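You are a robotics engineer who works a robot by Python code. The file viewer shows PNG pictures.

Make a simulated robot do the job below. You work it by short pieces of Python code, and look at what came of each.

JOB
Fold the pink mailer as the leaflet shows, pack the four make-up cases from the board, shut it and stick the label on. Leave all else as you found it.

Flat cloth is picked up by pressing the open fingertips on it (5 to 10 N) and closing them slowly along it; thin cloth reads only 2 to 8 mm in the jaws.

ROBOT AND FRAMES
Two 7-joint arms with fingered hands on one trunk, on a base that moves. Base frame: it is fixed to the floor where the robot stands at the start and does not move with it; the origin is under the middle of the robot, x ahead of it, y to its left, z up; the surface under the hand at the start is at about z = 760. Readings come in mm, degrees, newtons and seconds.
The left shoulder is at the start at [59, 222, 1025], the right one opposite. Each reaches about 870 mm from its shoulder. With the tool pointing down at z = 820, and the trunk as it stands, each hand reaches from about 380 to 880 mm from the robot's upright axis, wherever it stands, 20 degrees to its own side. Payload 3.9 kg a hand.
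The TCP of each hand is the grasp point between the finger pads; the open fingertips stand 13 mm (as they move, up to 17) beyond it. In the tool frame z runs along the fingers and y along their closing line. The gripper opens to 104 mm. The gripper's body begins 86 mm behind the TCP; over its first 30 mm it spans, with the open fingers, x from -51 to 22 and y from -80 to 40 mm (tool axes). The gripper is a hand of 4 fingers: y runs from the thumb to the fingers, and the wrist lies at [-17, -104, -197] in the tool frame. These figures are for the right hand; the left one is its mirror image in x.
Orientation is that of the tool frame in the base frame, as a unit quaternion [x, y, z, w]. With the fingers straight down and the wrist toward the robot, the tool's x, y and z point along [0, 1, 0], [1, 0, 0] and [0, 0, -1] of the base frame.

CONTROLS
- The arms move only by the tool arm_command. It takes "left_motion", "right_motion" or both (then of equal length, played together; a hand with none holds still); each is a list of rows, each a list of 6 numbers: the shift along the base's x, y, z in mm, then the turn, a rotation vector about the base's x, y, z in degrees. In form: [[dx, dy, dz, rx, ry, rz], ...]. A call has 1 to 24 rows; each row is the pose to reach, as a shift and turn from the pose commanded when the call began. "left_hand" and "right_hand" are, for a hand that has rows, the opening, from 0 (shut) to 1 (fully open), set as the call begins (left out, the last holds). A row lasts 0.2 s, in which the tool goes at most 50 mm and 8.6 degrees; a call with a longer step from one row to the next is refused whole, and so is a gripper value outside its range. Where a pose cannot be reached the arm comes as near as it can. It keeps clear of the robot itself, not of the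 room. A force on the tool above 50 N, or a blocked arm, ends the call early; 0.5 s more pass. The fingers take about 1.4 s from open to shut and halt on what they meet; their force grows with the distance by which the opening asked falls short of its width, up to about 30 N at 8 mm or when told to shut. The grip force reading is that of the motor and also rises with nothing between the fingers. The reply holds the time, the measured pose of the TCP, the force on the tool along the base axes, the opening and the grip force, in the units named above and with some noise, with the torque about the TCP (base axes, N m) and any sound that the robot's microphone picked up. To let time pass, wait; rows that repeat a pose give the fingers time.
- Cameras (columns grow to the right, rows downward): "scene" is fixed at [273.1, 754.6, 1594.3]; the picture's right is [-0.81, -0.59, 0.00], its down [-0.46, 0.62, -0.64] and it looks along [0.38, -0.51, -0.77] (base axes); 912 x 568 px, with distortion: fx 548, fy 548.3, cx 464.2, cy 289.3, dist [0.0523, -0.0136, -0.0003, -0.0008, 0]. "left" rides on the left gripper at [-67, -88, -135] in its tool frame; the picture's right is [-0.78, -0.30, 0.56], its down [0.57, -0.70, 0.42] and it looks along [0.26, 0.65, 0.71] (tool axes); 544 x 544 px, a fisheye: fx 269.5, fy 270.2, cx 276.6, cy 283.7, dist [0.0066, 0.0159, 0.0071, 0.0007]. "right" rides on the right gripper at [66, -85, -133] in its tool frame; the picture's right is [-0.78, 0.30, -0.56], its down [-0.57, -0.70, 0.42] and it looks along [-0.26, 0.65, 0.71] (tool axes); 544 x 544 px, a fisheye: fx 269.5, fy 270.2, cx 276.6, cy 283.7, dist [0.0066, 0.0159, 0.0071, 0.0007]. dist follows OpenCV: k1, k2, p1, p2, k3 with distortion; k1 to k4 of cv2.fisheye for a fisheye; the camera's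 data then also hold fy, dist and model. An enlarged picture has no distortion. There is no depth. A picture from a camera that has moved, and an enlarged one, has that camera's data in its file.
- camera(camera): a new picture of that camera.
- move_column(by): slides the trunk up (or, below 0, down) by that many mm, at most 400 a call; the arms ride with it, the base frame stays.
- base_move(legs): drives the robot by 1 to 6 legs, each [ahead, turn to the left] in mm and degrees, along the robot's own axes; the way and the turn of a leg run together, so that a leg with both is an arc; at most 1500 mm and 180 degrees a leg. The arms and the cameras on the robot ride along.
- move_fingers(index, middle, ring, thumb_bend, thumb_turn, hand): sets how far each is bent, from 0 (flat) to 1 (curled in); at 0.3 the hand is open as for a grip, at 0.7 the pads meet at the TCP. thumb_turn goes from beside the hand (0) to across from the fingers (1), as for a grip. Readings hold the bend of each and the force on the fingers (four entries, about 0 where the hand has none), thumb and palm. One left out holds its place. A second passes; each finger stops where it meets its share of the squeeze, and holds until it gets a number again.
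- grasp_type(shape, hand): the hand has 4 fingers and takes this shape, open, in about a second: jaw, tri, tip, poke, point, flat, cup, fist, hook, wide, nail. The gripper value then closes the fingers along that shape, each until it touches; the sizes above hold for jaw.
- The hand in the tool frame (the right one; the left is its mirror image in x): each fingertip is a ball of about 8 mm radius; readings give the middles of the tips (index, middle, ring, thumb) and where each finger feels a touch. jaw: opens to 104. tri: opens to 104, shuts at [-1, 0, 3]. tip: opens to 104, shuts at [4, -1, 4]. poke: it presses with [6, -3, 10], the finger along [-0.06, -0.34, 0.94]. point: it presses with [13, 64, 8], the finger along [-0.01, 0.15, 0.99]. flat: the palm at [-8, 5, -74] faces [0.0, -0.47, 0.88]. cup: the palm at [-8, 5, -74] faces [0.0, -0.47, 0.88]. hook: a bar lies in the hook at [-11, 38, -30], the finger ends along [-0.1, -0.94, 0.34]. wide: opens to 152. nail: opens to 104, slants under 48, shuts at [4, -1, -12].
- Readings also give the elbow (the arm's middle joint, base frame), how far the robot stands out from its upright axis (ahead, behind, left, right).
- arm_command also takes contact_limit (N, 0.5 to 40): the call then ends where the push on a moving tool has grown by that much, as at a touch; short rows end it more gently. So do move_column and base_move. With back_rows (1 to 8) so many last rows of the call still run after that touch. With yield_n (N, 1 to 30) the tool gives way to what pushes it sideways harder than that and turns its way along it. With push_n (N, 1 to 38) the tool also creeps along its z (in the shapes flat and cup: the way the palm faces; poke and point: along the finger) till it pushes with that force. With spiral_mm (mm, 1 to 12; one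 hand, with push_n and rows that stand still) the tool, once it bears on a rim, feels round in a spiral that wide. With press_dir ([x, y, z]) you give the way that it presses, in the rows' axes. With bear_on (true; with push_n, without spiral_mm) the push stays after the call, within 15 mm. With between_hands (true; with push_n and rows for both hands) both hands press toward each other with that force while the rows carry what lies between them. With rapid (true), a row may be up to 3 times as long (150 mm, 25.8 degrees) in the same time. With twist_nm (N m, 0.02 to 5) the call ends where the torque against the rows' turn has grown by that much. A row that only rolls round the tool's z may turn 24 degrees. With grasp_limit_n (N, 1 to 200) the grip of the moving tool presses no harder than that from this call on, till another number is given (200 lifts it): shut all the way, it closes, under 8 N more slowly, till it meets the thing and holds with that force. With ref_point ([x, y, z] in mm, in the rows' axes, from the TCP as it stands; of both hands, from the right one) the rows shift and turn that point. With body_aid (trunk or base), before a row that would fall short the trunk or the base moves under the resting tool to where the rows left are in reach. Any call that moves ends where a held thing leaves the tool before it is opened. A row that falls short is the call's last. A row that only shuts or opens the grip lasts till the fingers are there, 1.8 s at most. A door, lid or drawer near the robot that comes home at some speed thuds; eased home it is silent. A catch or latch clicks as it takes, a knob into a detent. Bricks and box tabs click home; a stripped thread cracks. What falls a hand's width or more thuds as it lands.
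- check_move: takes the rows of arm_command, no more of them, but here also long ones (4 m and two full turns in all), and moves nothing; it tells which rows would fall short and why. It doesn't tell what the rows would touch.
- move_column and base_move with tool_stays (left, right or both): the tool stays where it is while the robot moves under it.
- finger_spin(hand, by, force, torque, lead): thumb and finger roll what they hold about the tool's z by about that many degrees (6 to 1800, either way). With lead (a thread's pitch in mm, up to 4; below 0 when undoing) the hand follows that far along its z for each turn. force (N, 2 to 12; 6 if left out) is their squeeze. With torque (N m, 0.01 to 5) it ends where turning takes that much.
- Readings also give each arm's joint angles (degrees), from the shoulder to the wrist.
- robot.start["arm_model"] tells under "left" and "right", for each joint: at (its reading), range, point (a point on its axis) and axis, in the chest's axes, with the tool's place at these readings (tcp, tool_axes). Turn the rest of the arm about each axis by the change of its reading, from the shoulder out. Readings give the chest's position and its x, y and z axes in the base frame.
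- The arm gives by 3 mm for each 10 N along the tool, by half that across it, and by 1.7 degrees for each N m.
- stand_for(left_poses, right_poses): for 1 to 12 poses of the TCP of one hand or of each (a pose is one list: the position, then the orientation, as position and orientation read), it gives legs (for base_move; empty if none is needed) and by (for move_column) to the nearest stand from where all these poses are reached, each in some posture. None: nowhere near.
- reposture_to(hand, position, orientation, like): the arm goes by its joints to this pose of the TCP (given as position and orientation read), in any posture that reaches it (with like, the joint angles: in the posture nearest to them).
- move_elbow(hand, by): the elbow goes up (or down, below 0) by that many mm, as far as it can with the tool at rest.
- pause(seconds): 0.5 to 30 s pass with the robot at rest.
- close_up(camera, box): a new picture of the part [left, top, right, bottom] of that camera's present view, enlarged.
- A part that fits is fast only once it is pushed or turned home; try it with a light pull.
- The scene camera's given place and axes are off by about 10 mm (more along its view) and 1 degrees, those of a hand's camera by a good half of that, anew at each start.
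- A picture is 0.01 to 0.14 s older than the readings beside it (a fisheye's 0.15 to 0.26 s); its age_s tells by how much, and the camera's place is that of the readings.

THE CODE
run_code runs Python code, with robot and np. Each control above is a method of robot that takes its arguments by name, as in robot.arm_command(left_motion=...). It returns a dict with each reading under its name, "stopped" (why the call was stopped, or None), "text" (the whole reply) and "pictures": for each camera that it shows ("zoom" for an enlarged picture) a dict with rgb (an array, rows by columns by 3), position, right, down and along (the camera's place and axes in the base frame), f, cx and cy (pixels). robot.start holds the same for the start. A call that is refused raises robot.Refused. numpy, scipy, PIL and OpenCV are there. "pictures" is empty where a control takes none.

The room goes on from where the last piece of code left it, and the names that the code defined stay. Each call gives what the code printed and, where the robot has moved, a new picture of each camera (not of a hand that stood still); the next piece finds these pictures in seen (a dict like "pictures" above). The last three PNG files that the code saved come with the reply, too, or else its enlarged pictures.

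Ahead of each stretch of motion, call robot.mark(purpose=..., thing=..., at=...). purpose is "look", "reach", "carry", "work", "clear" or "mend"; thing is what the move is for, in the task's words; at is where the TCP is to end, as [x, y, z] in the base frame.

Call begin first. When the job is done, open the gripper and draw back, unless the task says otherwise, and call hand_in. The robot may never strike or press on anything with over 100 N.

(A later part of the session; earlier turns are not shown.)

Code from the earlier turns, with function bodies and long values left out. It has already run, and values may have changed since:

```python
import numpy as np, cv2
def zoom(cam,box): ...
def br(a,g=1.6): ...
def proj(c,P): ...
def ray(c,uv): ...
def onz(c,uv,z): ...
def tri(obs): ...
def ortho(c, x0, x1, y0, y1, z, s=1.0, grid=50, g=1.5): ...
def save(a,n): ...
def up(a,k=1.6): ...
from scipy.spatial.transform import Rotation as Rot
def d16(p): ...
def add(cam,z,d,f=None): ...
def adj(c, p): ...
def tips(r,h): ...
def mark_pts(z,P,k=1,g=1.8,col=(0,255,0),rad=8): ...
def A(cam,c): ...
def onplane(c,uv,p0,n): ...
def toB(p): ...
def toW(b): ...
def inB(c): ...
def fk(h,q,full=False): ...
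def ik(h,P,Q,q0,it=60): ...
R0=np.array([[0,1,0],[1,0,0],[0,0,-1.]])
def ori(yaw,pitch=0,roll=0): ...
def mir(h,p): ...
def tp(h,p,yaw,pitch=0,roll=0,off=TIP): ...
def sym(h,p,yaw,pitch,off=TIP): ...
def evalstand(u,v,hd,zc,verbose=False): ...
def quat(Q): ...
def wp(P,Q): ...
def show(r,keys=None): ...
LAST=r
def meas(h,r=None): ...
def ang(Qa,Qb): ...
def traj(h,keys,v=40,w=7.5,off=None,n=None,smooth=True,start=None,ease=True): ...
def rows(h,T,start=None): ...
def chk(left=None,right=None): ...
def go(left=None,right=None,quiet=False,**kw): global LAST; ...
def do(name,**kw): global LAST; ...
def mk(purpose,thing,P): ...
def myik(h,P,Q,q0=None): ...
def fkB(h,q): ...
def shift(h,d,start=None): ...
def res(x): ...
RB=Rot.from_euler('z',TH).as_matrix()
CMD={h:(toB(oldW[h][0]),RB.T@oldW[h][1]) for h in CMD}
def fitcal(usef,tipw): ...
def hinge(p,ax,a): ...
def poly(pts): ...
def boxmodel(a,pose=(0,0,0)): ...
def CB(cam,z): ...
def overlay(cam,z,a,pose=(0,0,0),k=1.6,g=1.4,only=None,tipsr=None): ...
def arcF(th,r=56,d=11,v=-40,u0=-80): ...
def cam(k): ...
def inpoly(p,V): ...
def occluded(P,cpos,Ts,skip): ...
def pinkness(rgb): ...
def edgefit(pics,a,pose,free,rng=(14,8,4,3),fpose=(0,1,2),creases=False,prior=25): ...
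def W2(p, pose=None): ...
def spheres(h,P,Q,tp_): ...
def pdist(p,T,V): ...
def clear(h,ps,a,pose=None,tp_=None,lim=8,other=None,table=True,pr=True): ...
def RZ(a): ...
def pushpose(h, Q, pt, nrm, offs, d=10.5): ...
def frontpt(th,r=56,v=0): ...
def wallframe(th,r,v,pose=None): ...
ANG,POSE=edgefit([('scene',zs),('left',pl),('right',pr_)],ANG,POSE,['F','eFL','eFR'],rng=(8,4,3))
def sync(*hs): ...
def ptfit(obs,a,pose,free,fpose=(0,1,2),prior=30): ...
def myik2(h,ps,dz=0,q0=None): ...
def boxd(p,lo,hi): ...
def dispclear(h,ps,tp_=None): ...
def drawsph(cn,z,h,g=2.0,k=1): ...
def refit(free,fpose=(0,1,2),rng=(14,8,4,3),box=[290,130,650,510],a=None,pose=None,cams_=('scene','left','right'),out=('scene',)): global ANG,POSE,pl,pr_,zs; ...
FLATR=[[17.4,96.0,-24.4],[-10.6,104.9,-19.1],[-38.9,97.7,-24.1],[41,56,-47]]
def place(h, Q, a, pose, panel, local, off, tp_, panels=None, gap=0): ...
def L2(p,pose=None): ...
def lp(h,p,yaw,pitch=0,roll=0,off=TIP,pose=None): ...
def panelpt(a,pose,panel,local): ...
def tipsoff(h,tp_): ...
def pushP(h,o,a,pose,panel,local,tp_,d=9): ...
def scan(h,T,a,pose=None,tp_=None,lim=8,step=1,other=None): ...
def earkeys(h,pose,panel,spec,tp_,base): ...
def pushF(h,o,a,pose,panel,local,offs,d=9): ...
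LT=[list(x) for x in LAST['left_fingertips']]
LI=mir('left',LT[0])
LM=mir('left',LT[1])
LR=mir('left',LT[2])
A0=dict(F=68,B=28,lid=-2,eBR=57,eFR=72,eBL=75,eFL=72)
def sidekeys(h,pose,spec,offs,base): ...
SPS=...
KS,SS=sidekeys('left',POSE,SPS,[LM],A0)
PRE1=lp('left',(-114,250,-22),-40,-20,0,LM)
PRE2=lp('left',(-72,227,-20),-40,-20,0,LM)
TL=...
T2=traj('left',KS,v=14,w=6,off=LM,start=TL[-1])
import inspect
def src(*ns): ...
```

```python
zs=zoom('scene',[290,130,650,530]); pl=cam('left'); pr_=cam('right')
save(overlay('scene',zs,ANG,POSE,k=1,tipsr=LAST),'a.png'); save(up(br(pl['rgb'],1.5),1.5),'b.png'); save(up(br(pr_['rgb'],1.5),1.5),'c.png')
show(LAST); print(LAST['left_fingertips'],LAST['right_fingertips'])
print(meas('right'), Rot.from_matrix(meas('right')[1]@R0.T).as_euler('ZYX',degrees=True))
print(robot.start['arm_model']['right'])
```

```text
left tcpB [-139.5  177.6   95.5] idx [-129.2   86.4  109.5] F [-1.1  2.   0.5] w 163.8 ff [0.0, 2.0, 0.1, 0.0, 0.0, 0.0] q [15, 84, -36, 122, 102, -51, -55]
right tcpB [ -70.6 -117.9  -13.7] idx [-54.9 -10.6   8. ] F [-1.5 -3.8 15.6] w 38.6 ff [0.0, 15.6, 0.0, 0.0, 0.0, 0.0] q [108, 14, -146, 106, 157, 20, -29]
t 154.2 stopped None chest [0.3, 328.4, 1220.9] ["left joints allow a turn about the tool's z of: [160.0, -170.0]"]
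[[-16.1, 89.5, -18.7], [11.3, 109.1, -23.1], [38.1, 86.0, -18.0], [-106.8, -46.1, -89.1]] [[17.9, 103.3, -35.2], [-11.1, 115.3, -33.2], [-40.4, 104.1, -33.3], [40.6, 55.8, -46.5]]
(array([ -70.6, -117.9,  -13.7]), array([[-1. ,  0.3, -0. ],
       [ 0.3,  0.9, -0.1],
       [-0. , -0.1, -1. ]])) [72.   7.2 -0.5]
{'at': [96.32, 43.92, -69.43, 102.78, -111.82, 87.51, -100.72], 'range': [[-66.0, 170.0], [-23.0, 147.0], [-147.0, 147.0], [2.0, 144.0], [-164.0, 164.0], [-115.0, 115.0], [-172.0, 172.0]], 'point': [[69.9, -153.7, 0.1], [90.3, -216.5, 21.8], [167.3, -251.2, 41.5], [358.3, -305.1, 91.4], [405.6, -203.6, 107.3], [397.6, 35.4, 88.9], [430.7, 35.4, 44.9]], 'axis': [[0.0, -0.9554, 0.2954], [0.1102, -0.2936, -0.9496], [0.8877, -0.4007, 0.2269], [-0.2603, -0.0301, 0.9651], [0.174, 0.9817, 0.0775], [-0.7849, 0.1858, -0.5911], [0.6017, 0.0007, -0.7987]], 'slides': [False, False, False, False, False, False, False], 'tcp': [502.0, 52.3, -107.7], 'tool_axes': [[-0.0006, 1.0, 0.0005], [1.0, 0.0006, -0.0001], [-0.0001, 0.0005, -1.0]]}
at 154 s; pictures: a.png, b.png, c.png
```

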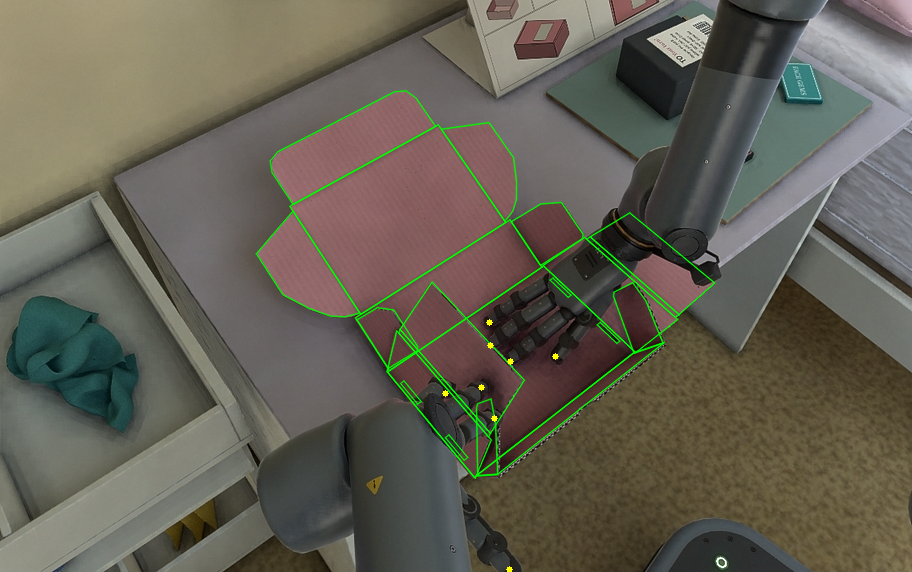

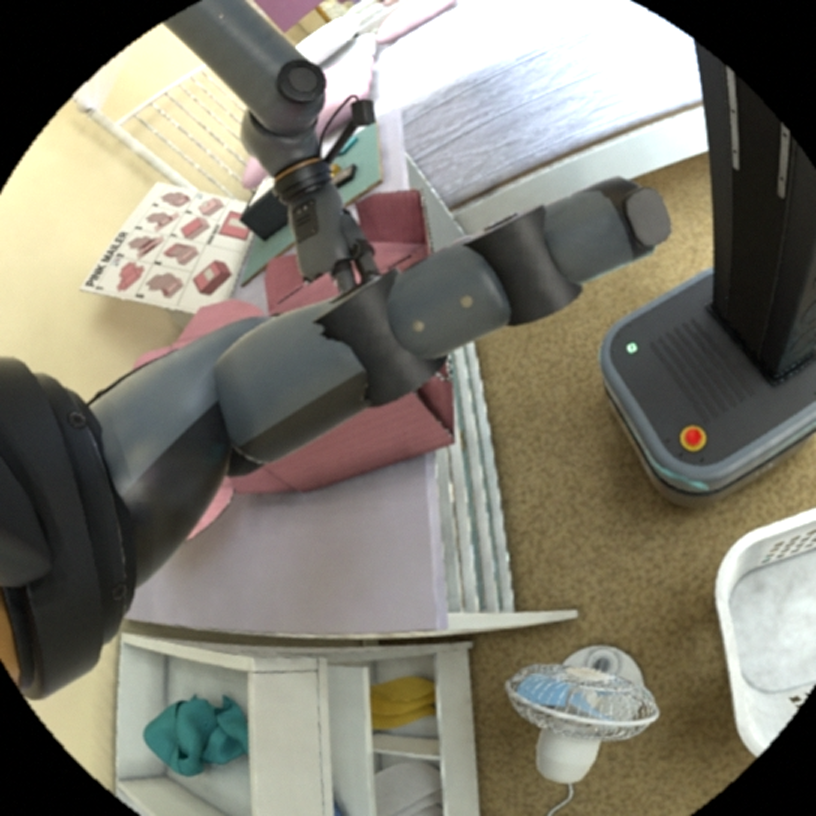

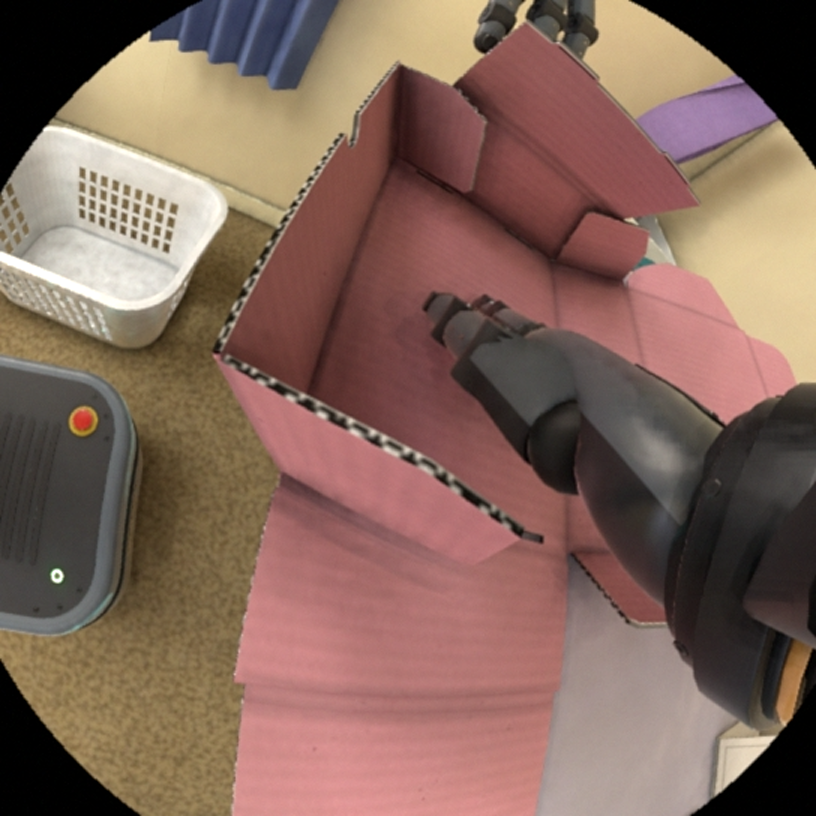

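```python
Z=np.zeros(3)
SPSR=[(a,b,u,r,(-o[0],o[1],-o[2])) for a,b,u,r,o in SPS]
A1=dict(A0,oL=52)
RT=[[-x[0],x[1],x[2]] for x in LT]
KR,SR=sidekeys('right',POSE,SPSR,[LI,LM,LR],A1)
RP1=lp('right',(-114,-250,-22),40,-20,0,off=LM); RP2=lp('right',(-72,-227,-20),40,-20,0,off=LM)
print('left PRE tips',L2(PRE1[0]+PRE1[1]@mir('left',LM)),L2(PRE2[0]+PRE2[1]@mir('left',LM)),L2(PRE2[0]+PRE2[1]@mir('left',LI)))
for seed in ([30,55,-55,120,55,-60,0],[0,60,-20,120,-100,50,50],[60,40,-70,120,-110,80,-100]):
    q=seed; print('seed',seed)
    for ps in [RP1,RP2]+KR:
        q,e,m=myik('right',*ps,q0=q); print('  ',np.round(q).astype(int).tolist(),round(e),round(m))
```

```text
left PRE tips [-114.5  250.4  -22. ] [-72.5 227.4 -20. ] [-100.1  216.   -26. ]
seed [30, 55, -55, 120, 55, -60, 0]
   [-54, 33, -25, 110, -19, 11, 21] 0 12
   [-47, 34, -28, 110, -19, 4, 24] 0 19
   [-46, 37, -27, 112, -22, 3, 30] 0 20
   [-44, 45, -27, 116, -27, 1, 41] 0 22
   [-41, 56, -28, 119, -35, -2, 59] 0 25
   [-30, 76, -34, 124, -42, -4, 80] 0 20
   [-2, 92, -58, 130, -38, -6, 88] 0 14
   [40, 95, -96, 140, -3, -15, 58] 0 4
   [41, 89, -89, 144, 24, -26, 35] 0 0
   [36, 81, -78, 144, 35, -38, 26] 0 0
seed [0, 60, -20, 120, -100, 50, 50]
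   [-55, 29, -21, 106, -38, 15, 37] 0 11
   [-47, 32, -26, 107, -32, 7, 36] 0 19
   [-46, 36, -26, 111, -30, 4, 38] 0 20
   [-44, 44, -27, 115, -33, 2, 47] 0 22
   [-41, 56, -28, 119, -39, -1, 62] 0 25
   [-30, 76, -34, 124, -43, -4, 81] 0 20
   [-1, 92, -58, 130, -39, -6, 89] 0 14
   [40, 95, -96, 140, -3, -15, 58] 0 4
   [41, 89, -89, 144, 24, -26, 35] 0 0
   [36, 81, -78, 144, 35, -38, 26] 0 0
seed [60, 40, -70, 120, -110, 80, -100]
   [-43, 55, -24, 111, -162, -10, -172] 0 0
   [-36, 54, -26, 110, -161, -4, -171] 0 1
   [-36, 56, -24, 113, -160, -2, -169] 0 3
   [-34, 63, -23, 117, -158, 0, -165] 0 6
   [-31, 72, -23, 122, -155, 3, -161] 0 9
   [-16, 87, -33, 127, -150, 6, -154] 0 14
   [33, 97, -76, 131, -143, 7, -151] 0 13
   [81, 90, -119, 131, -136, 10, -150] 0 13
   [95, 79, -128, 130, -131, 12, -146] 0 14
   [100, 70, -129, 128, -128, 14, -142] 0 16
at 154 s; pictures: none, as the robot has not moved
```

```python
def ikS(h,ps,d=(0,0,0),q0=None,dyaw=0):
    Rc=RZ(dyaw)@RB.T@np.array(LAST['chest axes']).T; pc=toB(LAST['chest position'])+np.array(d,float)
    return ik(h,(ps[0]-pc)@Rc,Rc.T@ps[1],q0 if q0 is not None else LAST[h+'_joint angles'],60)
hd=np.array([np.cos(np.radians(9.3)),np.sin(np.radians(9.3)),0])
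LPIN=lp('left',(22,30,8),-68,20,0,off=LM)
LE1=lp('left',(65,130,65),-90,0,0,off=Z); LE2=lp('left',(22,105,40),-100,0,0,off=Z)
RPI=lp('right',(0,-120,40),90,0,0,off=Z); RTOP=lp('right',(0,-120,140),90,0,0,off=LM); LPI=lp('left',(0,120,40),-90,0,0,off=Z)
RPIN=lp('right',(0,-20,8),68,20,0,off=LM)
for back,dz in[(0,-80),(100,0),(100,-80),(100,-140),(160,-80),(160,-140)]:
    d=-hd*back+[0,0,dz]; print('back',back,'dz',dz)
    q=[0,55,-35,110,55,-40,0]; s=''
    for ps in [RP1,RP2]+KR[::2]+[KR[-1],RTOP,RPI,RPIN]:
        q,e,m=ikS('right',ps,d,q); s+=' %s e%d m%d'%(np.round(q).astype(int).tolist(),e,m)
    print(' R',s.replace(', ',','))
    q=LAST['left_joint angles']; s=''
    for ps in [LPIN,LE1,LE2,LPI]:
        q,e,m=ikS('left',ps,d,q); s+=' %s e%d m%d'%(np.round(q).astype(int).tolist(),e,m)
    print(' L',s.replace(', ',','))
```

```text
back 0 dz -80
 R  [-63,41,-22,126,-23,5,27] e0 m2 [-53,43,-24,123,-39,0,49] e0 m12 [-52,47,-22,124,-49,0,65] e0 m13 [-47,72,-18,131,-54,-5,91] e0 m13 [-41,107,-7,137,-48,-1,112] e0 m7 [-47,135,14,138,-21,-1,107] e0 m5 [-47,144,19,137,-12,-2,106] e0 m3 [-50,140,21,120,-2,26,78] e0 m7 [-66,147,37,116,40,10,47] e117 m0 [-66,147,53,127,67,-28,48] e150 m0
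 L  [44,68,-60,119,77,-65,-22] e0 m24 [48,55,-46,89,105,-77,-67] e0 m38 [45,56,-49,96,105,-77,-72] e0 m38 [37,62,-43,105,102,-71,-64] e0 m39
back 100 dz 0
 R  [-37,38,-29,110,4,-2,9] e0 m28 [-29,37,-32,107,-1,-6,17] e0 m36 [-28,40,-32,108,-6,-7,26] e0 m35 [-18,60,-38,115,-6,-10,43] e0 m28 [23,85,-72,126,16,-11,43] e0 m18 [45,78,-77,130,54,-31,14] e0 m14 [39,70,-66,128,57,-42,9] e0 m16 [40,67,-52,110,95,-53,-40] e0 m34 [41,43,-57,93,79,-52,-36] e0 m51 [48,40,-72,100,55,-63,13] e0 m43
 L  [47,47,-61,86,77,-64,-38] e0 m50 [68,18,-39,15,91,-83,-101] e5 m13 [78,7,-26,2,77,-85,-121] e103 m0 [-66,147,100,2,139,115,172] e1068 m0
back 100 dz -80
 R  [-42,48,-27,123,-15,-7,35] e0 m20 [-30,52,-33,118,-26,-10,54] e0 m25 [-27,59,-34,119,-35,-11,69] e0 m24 [-14,80,-40,124,-29,-11,83] e0 m19 [38,98,-78,138,30,-12,39] e0 m5 [53,86,-72,138,69,-36,11] e0 m6 [44,77,-59,135,69,-48,9] e0 m9 [43,71,-44,115,100,-60,-35] e0 m29 [46,49,-54,102,82,-57,-29] e0 m42 [58,48,-73,109,64,-66,17] e0 m34
 L  [54,55,-62,95,84,-68,-33] e0 m46 [64,34,-46,46,101,-86,-84] e0 m29 [59,39,-51,61,104,-85,-85] e0 m30 [51,47,-47,75,102,-79,-74] e0 m36
back 100 dz -140
 R  [-45,60,-23,131,-32,-9,60] e0 m12 [-26,71,-34,127,-42,-15,84] e0 m17 [-22,77,-36,128,-44,-17,93] e0 m15 [-15,94,-34,132,-33,-11,98] e0 m12 [-49,121,15,134,10,1,75] e0 m10 [-43,142,22,123,-7,14,107] e0 m4 [-46,147,28,118,-14,18,117] e1 m0 [-57,147,33,97,-1,42,87] e6 m0 [-66,147,41,93,11,29,80] e160 m0 [-60,147,39,96,-30,26,149] e177 m0
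 L  [60,60,-62,99,90,-71,-31] e0 m43 [68,39,-48,53,106,-88,-78] e0 m26 [63,44,-51,67,109,-87,-80] e0 m27 [55,52,-47,80,107,-81,-69] e0 m33
back 160 dz -80
 R  [-30,49,-29,120,-3,-12,30] e0 m23 [-18,51,-36,115,-9,-15,42] e0 m29 [-15,57,-38,116,-14,-15,53] e0 m28 [1,77,-47,120,-6,-13,63] e0 m23 [45,90,-76,130,55,-17,20] e0 m13 [54,78,-67,126,77,-40,2] e0 m18 [50,70,-60,122,76,-50,2] e0 m21 [49,61,-45,99,100,-66,-40] e0 m44 [51,40,-51,85,86,-61,-38] e0 m53 [61,41,-71,95,70,-66,8] e0 m49
 L  [59,45,-61,75,85,-71,-42] e0 m43 [61,33,-38,52,91,-84,-81] e49 m30 [82,10,-41,2,91,-91,-114] e45 m0 [83,12,-24,2,78,-87,-110] e83 m0
back 160 dz -140
 R  [-31,61,-28,129,-12,-16,48] e0 m14 [-14,67,-39,123,-19,-18,66] e0 m20 [-9,74,-42,124,-23,-18,77] e0 m19 [10,90,-52,127,-12,-13,81] e0 m16 [49,96,-70,136,71,-22,13] e0 m8 [54,80,-58,128,85,-47,1] e0 m15 [53,72,-54,125,83,-56,2] e0 m19 [53,63,-42,101,103,-71,-37] e0 m43 [56,44,-51,89,89,-64,-34] e0 m50 [69,46,-72,99,77,-68,10] e0 m44
 L  [65,50,-63,80,91,-74,-40] e0 m40 [69,32,-39,44,94,-93,-81] e48 m21 [79,19,-39,15,92,-96,-102] e4 m13 [-66,147,81,2,135,-115,-172] e644 m0
at 154 s; pictures: none, as the robot has not moved
```

```python
print(LAST['text'])
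bc=toB([5.7,325.4,0]); pc0=toB(LAST['chest position']); print(bc,pc0)
for back,dy,dz in[(0,-15,0),(40,-15,0),(40,-15,-40),(60,-8,-30),(60,0,-30)]:
    d=-hd*back+[0,0,dz]; print('back',back,'turn',dy,'dz',dz)
    q=[0,55,-35,110,55,-40,0]; s=''
    for ps in [RP1,RP2]+KR[::2]+[KR[-1],RTOP,RPI,RPIN]:
        q,e,m=ikS('right',ps,d,q,dy); s+=' %s e%d m%d'%(np.round(q).astype(int).tolist(),e,m)
    print(' R',s.replace(', ',','))
    q=LAST['left_joint angles']; s=''
    for ps in [LPIN,LE1,LE2,LPI]:
        q,e,m=ikS('left',ps,d,q,dy); s+=' %s e%d m%d'%(np.round(q).astype(int).tolist(),e,m)
    print(' L',s.replace(', ',','))
```

```text
time_s: 154.2
left_position: [443.6, 554.5, 857.9]
left_orientation: [0.999, 0.021, 0.001, -0.026]
left_contact_force: [-0.6, 2.2, 0.5]
left_ft_torque: [-0.09, 0.01, 0.05]
left_gripper_width: 163.8
left_finger_force: 0.9
left_shape: fingers
left_bend: [0.06, 0.0, 0.09, 0.02, 0.0]
left_finger forces: [0.0, 2.0, 0.1, 0.0, 0.0, 0.0]
left_fingertips: [[-16.1, 89.5, -18.7], [11.3, 109.1, -23.1], [38.1, 86.0, -18.0], [-106.8, -46.1, -89.1]]
left_touch: [-, [7.1, 117.7, -22.8], -, -]
left_joint angles: [15.1, 84.3, -36.2, 122.2, 102.1, -51.3, -54.9]
left_elbow: [175.8, 822.1, 1184.4]
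right_position: [438.2, 251.1, 748.7]
right_orientation: [0.276, 0.959, -0.062, -0.013]
right_contact_force: [-2.4, -3.3, 15.6]
right_still pressing with: 20
right_ft_torque: [1.55, -1.14, -0.07]
right_gripper_width: 38.6
right_finger_force: 7.1
right_shape: fingers
right_bend: [0.0, 0.0, 0.0, 0.7, 0.0]
right_finger forces: [0.0, 15.6, 0.0, 0.0, 0.0, 0.0]
right_fingertips: [[17.9, 103.3, -35.2], [-11.1, 115.3, -33.2], [-40.4, 104.1, -33.3], [40.6, 55.8, -46.5]]
right_touch: [-, [-10.7, 116.2, -29.1], -, -]
right_joint angles: [108.2, 14.0, -145.5, 106.3, 157.0, 20.2, -29.1]
right_elbow: [357.9, 137.7, 1299.4]
left joints allow a turn about the tool's z of: [160.0, -170.0]
trunk travel left (down, up): [-673.0, 267.0]
robot x, y, heading: [5.7, 325.4, -4.9]
stands out: [537.0, 236.0, 574.0, 290.0]
chest position: [0.3, 328.4, 1220.9]
chest axes: [[0.9965, -0.0833, 0.0019], [0.0833, 0.9965, 0.0003], [-0.0019, -0.0001, 1.0]]
[-508.2 -151.5 -762.4] [-514.1 -149.9  458.5]
back 0 turn -15 dz 0
 R  [-36,45,-41,114,9,-1,-1] e0 m29 [-28,42,-43,111,1,-5,9] e0 m32 [-26,45,-44,113,-7,-6,20] e0 m31 [-12,62,-53,120,-11,-10,40] e0 m23 [34,79,-86,133,13,-16,37] e0 m11 [46,67,-82,136,45,-38,15] e0 m7 [38,58,-71,134,48,-52,8] e0 m9 [46,58,-61,120,87,-54,-34] e0 m24 [44,35,-67,102,70,-53,-29] e0 m41 [50,30,-80,107,48,-67,17] e0 m37
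 L  [15,80,-48,121,69,-51,-21] e0 m22 [20,65,-29,95,102,-70,-72] e0 m45 [16,64,-31,100,100,-71,-78] e0 m43 [5,67,-23,107,97,-65,-70] e0 m36
back 40 turn -15 dz 0
 R  [-29,44,-42,112,10,-5,1] e0 m31 [-21,41,-45,109,5,-8,9] e0 m35 [-19,44,-46,110,-1,-9,18] e0 m33 [-4,60,-55,118,1,-13,32] e0 m26 [34,73,-79,129,31,-20,23] e0 m14 [44,61,-74,130,53,-42,7] e0 m14 [40,53,-68,127,54,-53,4] e0 m16 [48,52,-59,111,89,-58,-37] e0 m33 [47,29,-65,92,75,-54,-35] e0 m51 [53,26,-79,99,53,-65,12] e0 m45
 L  [21,76,-50,113,74,-54,-26] e0 m30 [28,60,-32,83,101,-74,-76] e0 m41 [24,60,-34,90,101,-74,-81] e0 m40 [13,63,-26,98,98,-68,-73] e0 m46
back 40 turn -15 dz -40
 R  [-31,48,-41,119,1,-7,13] e0 m24 [-20,47,-46,115,-8,-10,26] e0 m29 [-17,52,-48,116,-16,-11,39] e0 m28 [3,69,-60,123,-13,-13,54] e0 m21 [48,79,-90,134,27,-18,33] e0 m9 [53,66,-77,134,58,-41,11] e0 m9 [47,57,-68,131,59,-54,7] e0 m12 [51,55,-57,114,92,-60,-35] e0 m30 [51,33,-65,97,77,-56,-31] e0 m46 [59,29,-80,104,58,-66,16] e0 m40
 L  [22,81,-47,118,78,-56,-24] e0 m25 [28,64,-30,88,104,-75,-72] e0 m39 [24,64,-32,95,104,-75,-78] e0 m39 [13,67,-23,102,101,-70,-69] e0 m41
back 60 turn -8 dz -30
 R  [-36,44,-35,117,-1,-5,14] e0 m27 [-27,44,-39,113,-9,-8,26] e0 m31 [-24,48,-40,114,-17,-8,39] e0 m30 [-8,68,-50,121,-17,-11,57] e0 m23 [41,85,-87,132,17,-14,43] e0 m11 [51,74,-79,135,55,-36,14] e0 m9 [43,65,-67,132,58,-49,9] e0 m11 [47,62,-55,115,93,-57,-35] e0 m29 [47,39,-61,99,77,-54,-31] e0 m45 [55,36,-77,105,56,-65,16] e0 m39
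 L  [36,68,-56,108,77,-61,-28] e0 m36 [44,52,-41,73,102,-78,-77] e0 m37 [40,53,-43,82,102,-78,-81] e0 m37 [31,58,-37,91,100,-72,-72] e0 m42
back 60 turn 0 dz -30
 R  [-47,40,-27,117,-6,0,17] e0 m19 [-38,40,-30,114,-15,-4,30] e0 m28 [-36,44,-30,115,-24,-5,43] e0 m29 [-27,67,-34,121,-29,-8,67] e0 m23 [24,94,-75,132,-9,-8,69] e0 m12 [51,87,-85,140,48,-29,23] e0 m3 [40,78,-68,138,54,-42,16] e0 m5 [41,77,-53,121,98,-49,-35] e0 m22 [41,51,-59,107,77,-50,-26] e0 m37 [49,47,-74,112,54,-65,20] e0 m31
 L  [46,56,-62,101,77,-64,-30] e0 m43 [54,39,-47,62,100,-80,-80] e0 m35 [50,42,-50,72,101,-80,-84] e0 m35 [42,49,-46,83,99,-74,-73] e0 m41
at 154 s; pictures: none, as the robot has not moved
```

```python
spec=[(97,3,-48,120,(-70,1,0)),(84,2,-48,130,(-69,0,0)),(70,1,-46,143,(-68,0,0)),(59,0,-44,156,(-68,1,0))]
Kk,Sk=sidekeys('left',POSE,spec,[LI,LM,LR],A0)
Kk+= [lp('left',(-42,216,158),-66,4,0,off=LM), lp('left',(-30,190,185),-60,12,0,off=LM)]
for k in Kk: print(L2(k[0]+k[1]@mir('left',LM)),L2(k[0]+k[1]@mir('left',LI)))
print('now',L2(toB(tips(LAST,'left')[1])), CMD['left'][0])
TL=traj('left',Kk,v=18,w=5)
print(len(TL)); scan('left',TL[-5:],dict(A0,oL=55),tp_=LT,lim=8)
mk('clear','left side wall of the mailer',TL[-1][0])
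r=go(left=TL)
zs=zoom('scene',[290,130,650,530]); pr_=cam('right')
```

```text
[-41.  115.1 120.8] [-71.1 120.1 120.2]
[-40.7 144.4 128.8] [-70.8 148.9 127.9]
[-38.  180.6 131. ] [-68.2 184.6 130.1]
[-35.6 213.  126.9] [-65.7 217.  126.3]
[-42. 216. 158.] [-72.3 218.9 158.1]
[-30. 190. 185.] [-60.4 189.6 187.2]
now [-45.8  89.1 112.9] [-140.9  176.8   95.7]
13
left tcpB [-140.1  266.4  189.2] idx [-110.5  178.5  188.6] F [1.  0.7 0. ] w 163.8 ff [0.0, 0.1, 0.0, 0.0, 0.0, 0.1] q [14, 101, -25, 122, 113, -56, -47]
right tcpB [ -70.5 -117.9  -13.8] idx [-55.1 -10.5   7.5] F [-0.5 -4.8 15.9] w 38.6 ff [0.0, 15.4, 0.0, 0.0, 0.0, 0.0] q [108, 14, -146, 106, 157, 20, -29]
t 157.2 stopped None chest [0.5, 327.6, 1222.0] ["left joints allow a turn about the tool's z of: [160.0, -30.0]"]
at 157 s; pictures: scene, left, 252_zoom.png
```

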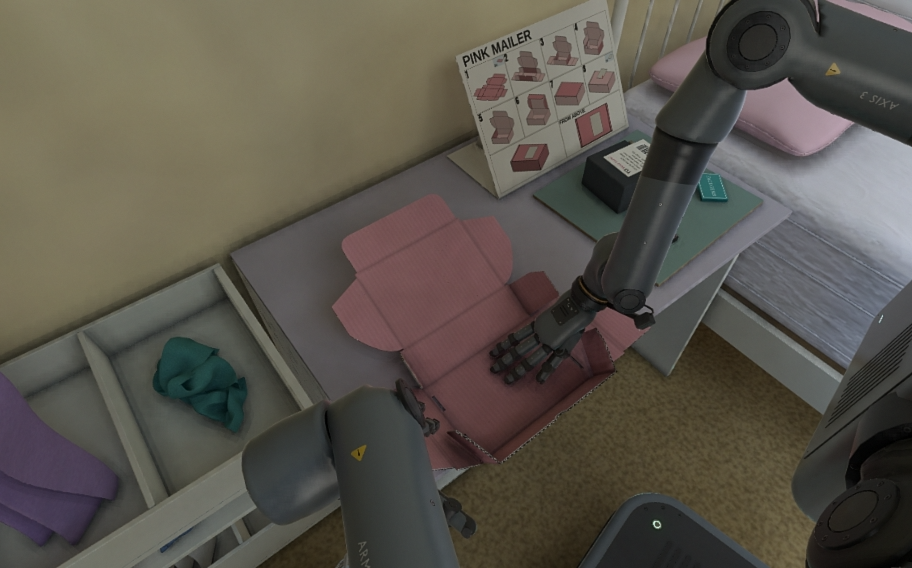

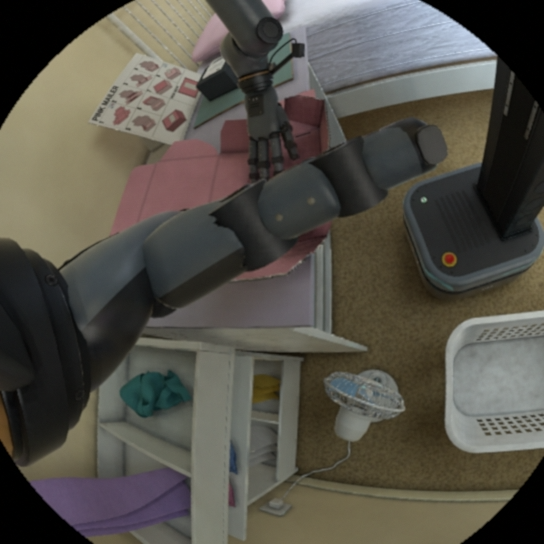

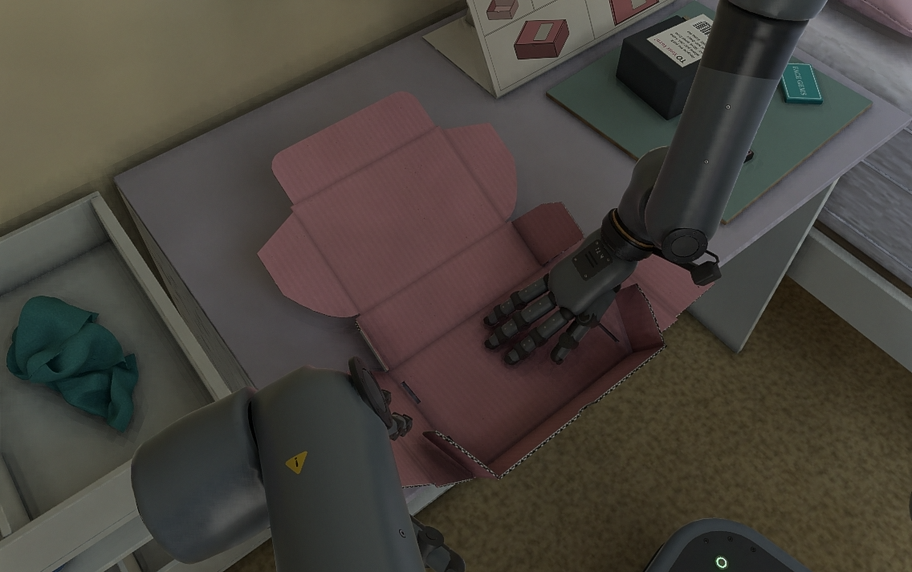

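```python
save(up(br(pr_['rgb'],1.5),1.5),'c.png')
sync('right')
TR=traj('right',[shift('right',(0,0,60)),shift('right',(-5,-25,150))],v=35)
scan('right',TR,dict(A0,oL=52),tp_=FLATR,lim=10)
r=chk(right=TR)
```

```text
0 mtip-base:0 mtip-table:2 itip-base:6 rtip-base:7 itip-table:8
check: every row is in reach
right fingertips at the last pose, as now bent (base frame): [[467.0, 326.0, 908.0], [497.0, 321.0, 903.0], [516.0, 296.0, 906.0], [424.0, 301.0, 928.0]]
at 157 s; pictures: scene, c.png
```

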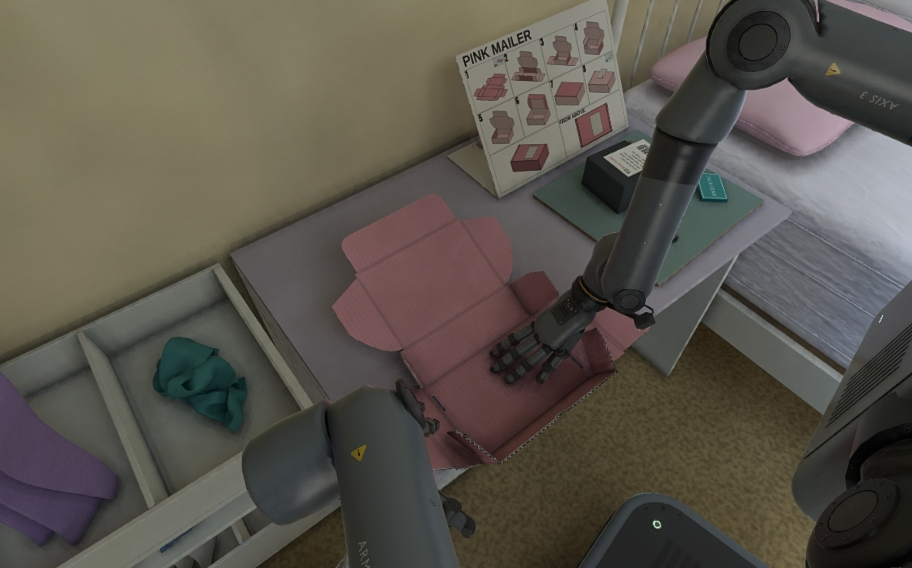

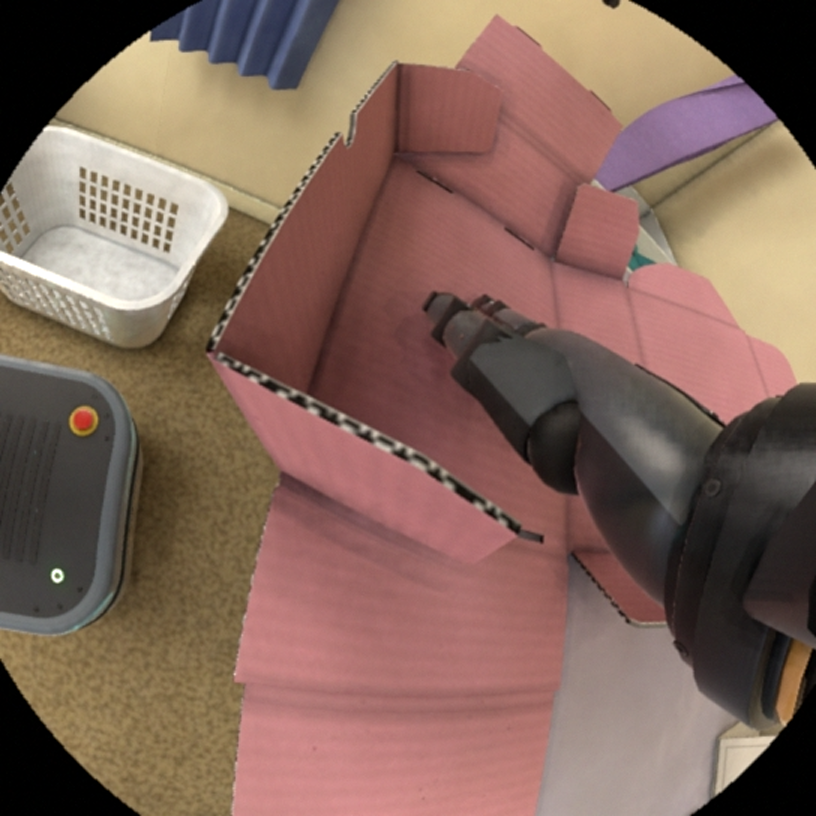

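```python
mk('clear','base of the mailer',TR[-1][0])
r=go(right=TR); sync()
mk('reach','right side wall of the mailer',RP1[0])
r=do('move_fingers',hand='right',index=0.06,middle=0,ring=0.06,thumb_bend=0,thumb_turn=0)
r=do('base_move',legs=[[-70,-15]]); show(r); sync(); print(r['robot x, y, heading'],r['right_bend'],r['right_fingertips'])
```

```text
OFF right 7.7 3.5
left tcpB [-137.4  267.5  187.9] idx [-108.1  179.4  187.7] F [ 0.7 -0.  -0.6] w 163.8 ff [0.0, 0.0, 0.0, 0.1, 0.0, 0.0] q [14, 101, -25, 122, 113, -56, -48]
right tcpB [ -76.6 -145.5  129. ] idx [-61.  -37.1 144.1] F [ 0.7 -0.4 -0.4] w 38.6 ff [0.0, 0.1, 0.0, 0.1, 0.1, 0.0] q [133, 28, -146, 126, 150, 9, -18]
t 158.9 stopped None chest [2.5, 328.8, 1220.7] ["right joints allow a turn about the tool's z of: [10.0, -200.0]"]
left tcpB [-115.7  153.2  187. ] idx [-109.9   60.5  186.6] F [-1.3 -0.2  0.6] w 163.8 ff [0.0, 0.0, 0.0, 0.0, 0.0, 0.0] q [14, 102, -25, 122, 113, -56, -48]
right tcpB [-163.2 -260.1  128.5] idx [-127.  -174.3  127.7] F [ 0.2  0.9 -0.1] w 163.5 ff [0.1, 0.1, 0.1, 0.0, 0.0, 0.1] q [133, 28, -146, 126, 150, 9, -18]
t 161.8 stopped None chest [-68.2, 344.8, 1220.7] []
[-64.4, 342.4, -19.8] [0.04, 0.0, 0.05, 0.0, 0.0] [[16.0, 90.2, -16.7], [-11.0, 105.8, -19.9], [-37.8, 91.3, -17.4], [107.3, -46.1, -88.9]]
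at 162 s; pictures: scene, right, left
```

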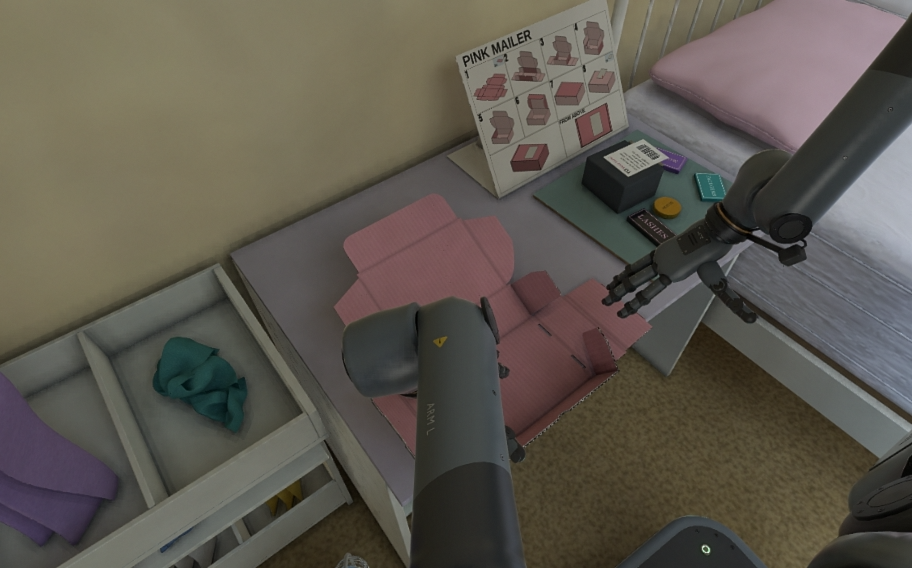

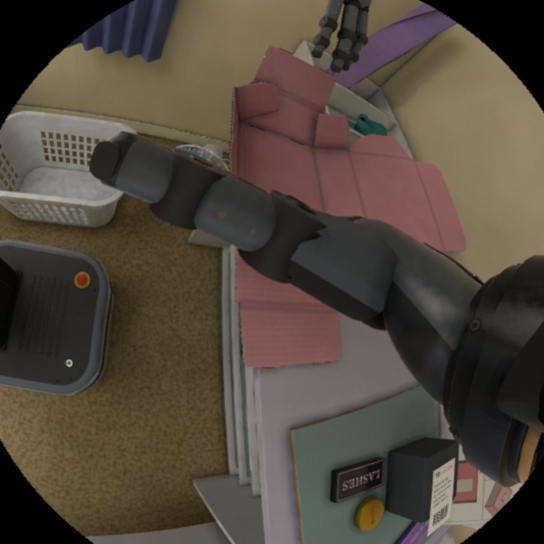

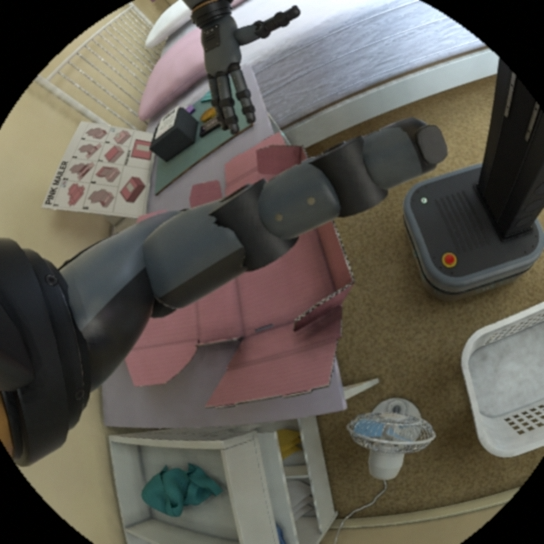

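```python
zsB=zoom('scene',[560,110,770,290]); zrB=zoom('right',[270,380,500,544])
ANG.update(oL=52,mL=0,iL=0,eFL=78,eBL=75,F=68)
refit(['F','B','oL','eFL','eFR','eBL','eBR','lid'],rng=(10,6,4,3),box=[290,130,690,530],out=('scene','left','right'))
```

```text
fit n 710 med 0.29 pose [-57.4 -18.9  -1.3] {'F': (np.float64(64.0), 0.1), 'B': (np.float64(28.6), 0.3), 'oL': (np.float64(49.4), 0.1), 'eFL': (np.float64(68.5), 0.4), 'eFR': (np.float64(73.1), 0.4), 'eBL': (np.float64(75.2), 0.3), 'eBR': (np.float64(56.3), 0.9), 'lid': (np.float64(-2.9), 0.4)}
at 162 s; pictures: a.png, b.png, c.png
```

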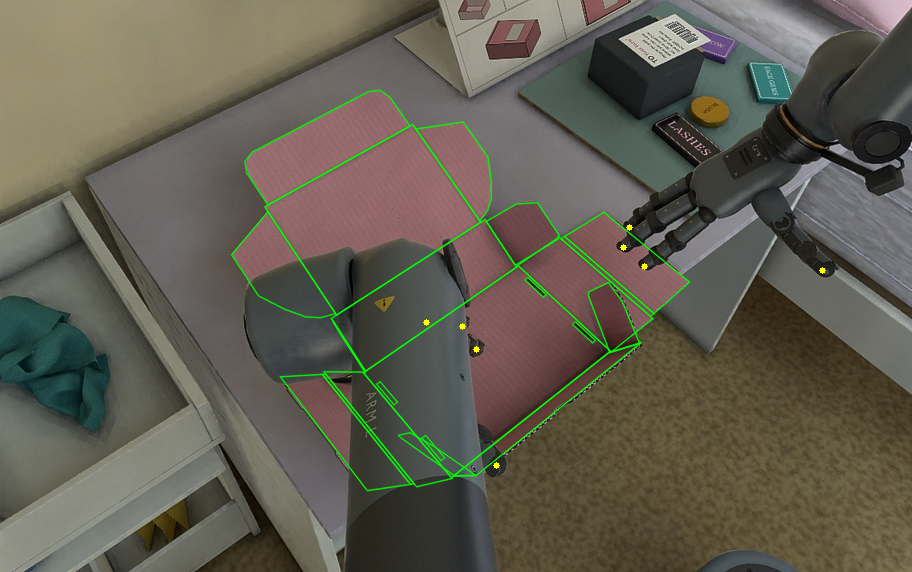

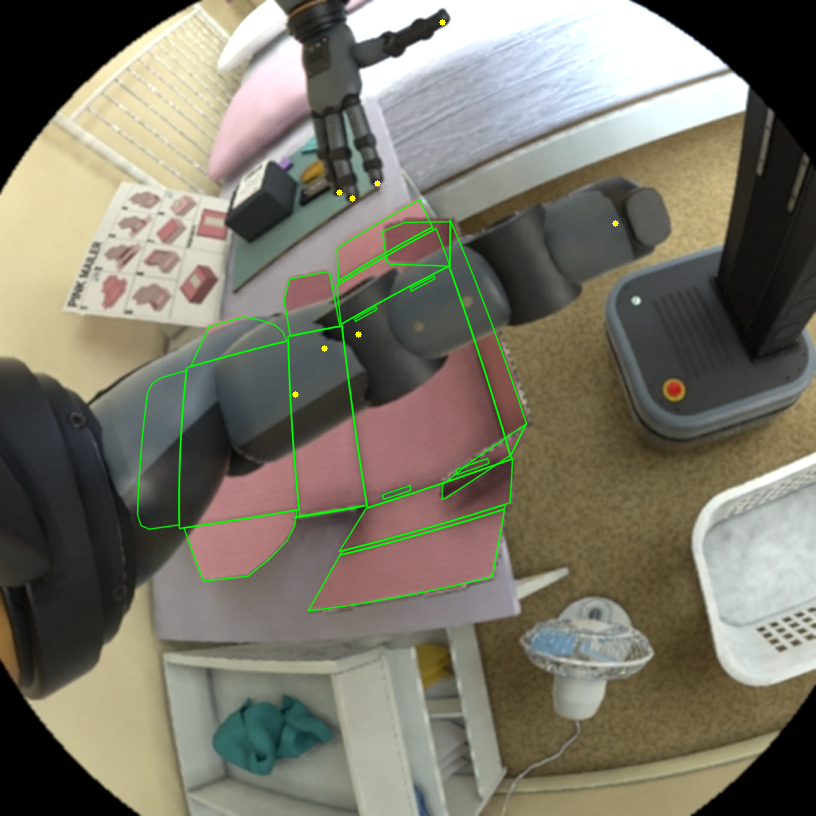

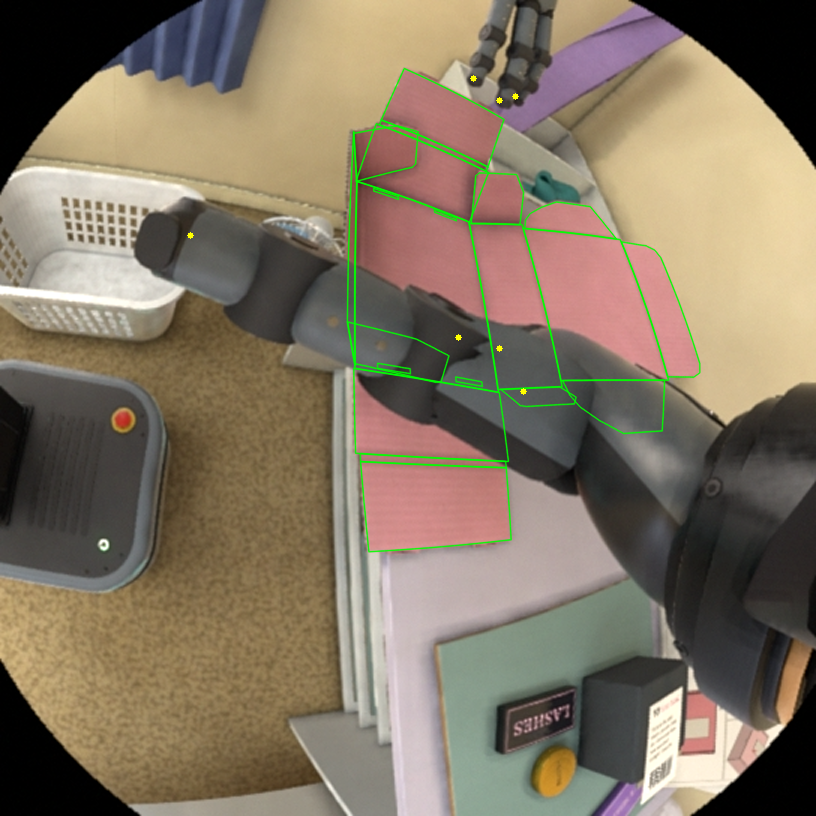

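```python
zr=zoom('right',[200,290,330,400]); c=CB('right',zr)
im=overlay('right',zr,ANG,POSE,k=1)
for du in (0,):
    L=np.array([[-108+0.031*v+du,v,-2] for v in np.linspace(-400,-100,30)]); uv=proj(c,L)
    cv2.polylines(im,[uv.round().astype(np.int32)],False,(255,0,0),1)
save(im,'a.png')
A1={k:ANG[k] for k in ['F','B','oL','eFL','eFR','eBL','eBR','lid']}
SPSR=[(4,2,-67,104,(40,-20,0)),(13,5,-60,106,(42,-19,0)),(24,7,-52,108,(45,-16,0)),(42,4,-48,110,(52,-11,0)),(62,3,-44,112,(60,-6,0)),(82,3,-42,113,(66,-1,0)),(98,3,-42,113,(70,2,0)),(110,4,-42,113,(72,5,0))]
KR,SR=sidekeys('right',POSE,SPSR,[LI,LM,LR],A1)
RP0=lp('right',(-125,-250,70),44,-12,0,off=LM); RP1=lp('right',(-114,-250,-22),40,-20,0,off=LM); RP2=lp('right',(-72,-227,-20),40,-20,0,off=LM)
q=[0,55,-35,110,55,-40,0]
for ps,a in zip([RP0,RP1,RP2]+KR,[A1]*3+SR):
    q,e,m=myik('right',*ps,q0=q); print(np.round(q).astype(int).tolist(),round(e),round(m),end=''); clear('right',ps,a,tp_=RT,lim=10)
LPIN=lp('left',(22,28,8),-68,20,0,off=LM)
clear('left',LPIN,A1,tp_=LT,lim=20); print(myik2('left',LPIN))
print(L2(toB(tips(LAST,'left'))))if 0 else print([L2(p) for p in toB(tips(LAST,'left'))])
for ps,a in zip(KR[-2:],SR[-2:]): clear('left',LPIN,a,tp_=LT,lim=25,other=spheres('right',*ps,RT))
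```

```text
[-17, 71, -47, 132, 1, -18, 33] 0 12   
[-21, 47, -45, 105, -12, 0, 30] 0 39   
[-13, 45, -49, 102, -13, -4, 34] 0 42   rdip-iR:1 rmp-iR:6 mdp-iR:6 rtip-table:6 mtip-iR:9
[-10, 48, -50, 105, -13, -5, 38] 0 39   rtip-table:-5 rmp-iR:-5 mdip-iR:-5 rdip-iR:-4 mtip-table:-1 rdp-table:1 mtip-iR:1 mmp-iR:5 rpip-iR:6
[-4, 55, -54, 108, -12, -7, 44] 0 36   mmp-iR:-4 mdip-iR:-3 mtip-iR:1 mpip-iR:2 itip-iR:3 idp-iR:3 rtip-table:6 rmp-iR:6 rdip-iR:7
[9, 64, -64, 113, -7, -10, 50] 0 31   idip-iR:0 itip-iR:1 mtip-iR:3 mdip-iR:3 mmp-iR:3 mpip-iR:4 imp-iR:5
[32, 72, -82, 119, 9, -12, 46] 0 25   itip-iR:1 mtip-iR:3 idp-iR:3 mdp-iR:5 imp-iR:5 ipip-iR:9 mmp-iR:9
[47, 73, -87, 126, 43, -20, 18] 0 18   mtip-iR:2 itip-iR:2 idp-iR:6 mdp-iR:7
[45, 66, -73, 126, 59, -37, 3] 0 18   mtip-iR:2 itip-iR:4
[42, 57, -66, 124, 61, -49, -2] 0 20   mtip-iR:2 itip-iR:6
[43, 51, -65, 121, 60, -56, -2] 0 23   mtip-iR:2 itip-iR:7
   mtip-base:-0 mtip-table:2 itip-base:4 rtip-base:5 itip-table:6 rtip-table:7 mdp-base:11 mdp-table:13 idp-base:14
[24, 70, -49, 108, 73, -58, -26] e0 m36
[array([-54.3,  78.2, 186.6]), array([-25.4,  70.6, 182.9]), array([ -2.8,  95.5, 186.6]), array([-172.1,  168.9,  283.9])]
   mtip-base:-0 mtip-table:2 itip-base:4 rtip-base:5 itip-table:6 rtip-table:7 mdp-base:11 mdp-table:13 idp-base:14
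   mtip-base:-0 mtip-table:2 itip-base:4 rtip-base:5 itip-table:6 rtip-table:7 mdp-base:11 mdp-table:13 idp-base:14
at 162 s; pictures: a.png
```

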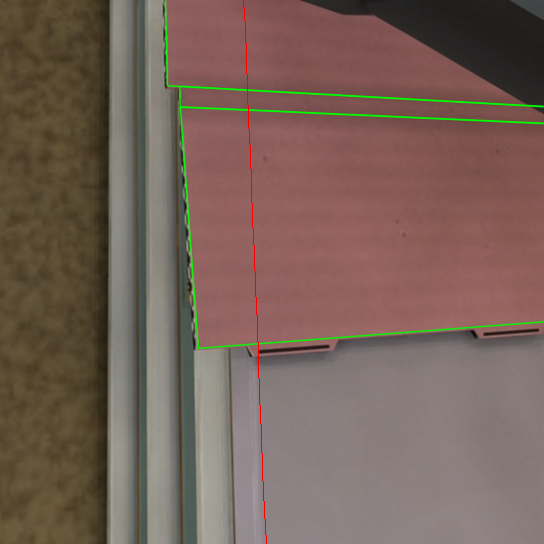

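```python
SPSR=[(4,2,-69,104,(32,-21,0)),(13,5,-62,106,(36,-20,0)),(24,7,-53,108,(42,-16,0)),(42,4,-48,110,(52,-11,0)),(62,3,-44,112,(60,-6,0)),(82,3,-42,113,(66,-1,0)),(98,3,-42,113,(70,2,0)),(110,4,-42,113,(72,5,0))]
KR,SR=sidekeys('right',POSE,SPSR,[LI,LM,LR],A1)
RP0=lp('right',(-128,-250,95),44,-10,0,off=LM); RP1=lp('right',(-116,-248,-22),34,-21,0,off=LM); RP2=lp('right',(-73,-227,-20),32,-21,0,off=LM)
q=[0,55,-35,110,55,-40,0]
for ps,a in zip([RP0,RP1,RP2]+KR[:3],[A1]*3+SR):
    q,e,m=myik('right',*ps,q0=q); print(np.round(q).astype(int).tolist(),round(e),round(m),end=''); clear('right',ps,a,tp_=RT,lim=10)
print(RP0[0],CMD['right'][0])
w=wp(*RP0); q0,_,_=myik('right',*RP0,q0=[0,55,-35,110,55,-40,0])
# joint-space path preview
Rc=RB.T@np.array(LAST['chest axes']).T; pc=toB(LAST['chest position']); qa=np.array(LAST['right_joint angles'])
for t in np.linspace(0,1,9):
    p,R=fk('right',qa+(q0-qa)*t); P=pc+Rc@p; Q=Rc@R
    S=spheres('right',P,Q,RT); lo=min(S,key=lambda s:s[1][2]-s[2]); print(round(t,2),P.round(),'tip',(P+Q@LM).round(),lo[0],lo[1].round(),end=''); clear('right',(P,Q),A1,tp_=RT,lim=30,other=spheres('left',*CMD['left'],LT))
```

```text
[-12, 79, -50, 137, -3, -20, 43] 0 7   
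[-28, 38, -39, 103, -30, 1, 41] 0 38   
[-21, 35, -42, 100, -32, -5, 46] 0 44   rdip-iR:6 mdp-iR:7 mtip-iR:9
[-18, 39, -44, 103, -33, -7, 52] 0 41   rdip-iR:-3 mdp-iR:-2 rtip-table:1 mtip-table:1 mtip-iR:2 rmp-iR:3 rdp-table:8 itip-iR:9
[-9, 50, -50, 107, -29, -9, 58] 0 37   mdip-iR:-3 mmp-iR:-2 mtip-iR:2 itip-iR:2 idp-iR:3 rmp-iR:6 mpip-iR:7 rtip-table:7 rdip-iR:7
[8, 63, -63, 112, -17, -11, 61] 0 32   idip-iR:-0 itip-iR:2 mdip-iR:3 mpip-iR:3 mmp-iR:4 mtip-iR:4 imp-iR:4
[-273.5 -326.9   57.7] [-163.2 -260.1  128.5]
0.0 [-164. -260.  130.] tip [ -96. -175.  128.] mtip [ -96. -175.  128.]   
0.12 [-253. -180.   91.] tip [-199.  -85.   95.] rtip [-183. -112.   88.]   rtip-F:16 rdp-F:25 rtip-eFR:27
0.25 [-309. -116.   96.] tip [-261.  -20.  116.] rtip [-243.  -43.  101.]   
0.38 [-323.  -79.  118.] tip [-273.   11.  153.] rtip [-257.  -10.  134.]   
0.5 [-306.  -76.  131.] tip [-249.    4.  179.] rtip [-234.  -16.  158.]   
0.62 [-276. -108.  126.] tip [-212.  -37.  179.] rtip [-198.  -59.  159.]   
0.75 [-255. -169.  105.] tip [-182. -106.  156.] rtip [-171. -131.  139.]   
0.88 [-253. -247.   77.] tip [-175. -187.  123.] rtip [-167. -217.  112.]   
1.0 [-274. -327.   58.] tip [-191. -266.   95.] rtip [-186. -298.   91.]
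at 162 s; pictures: none, as the robot has not moved
```

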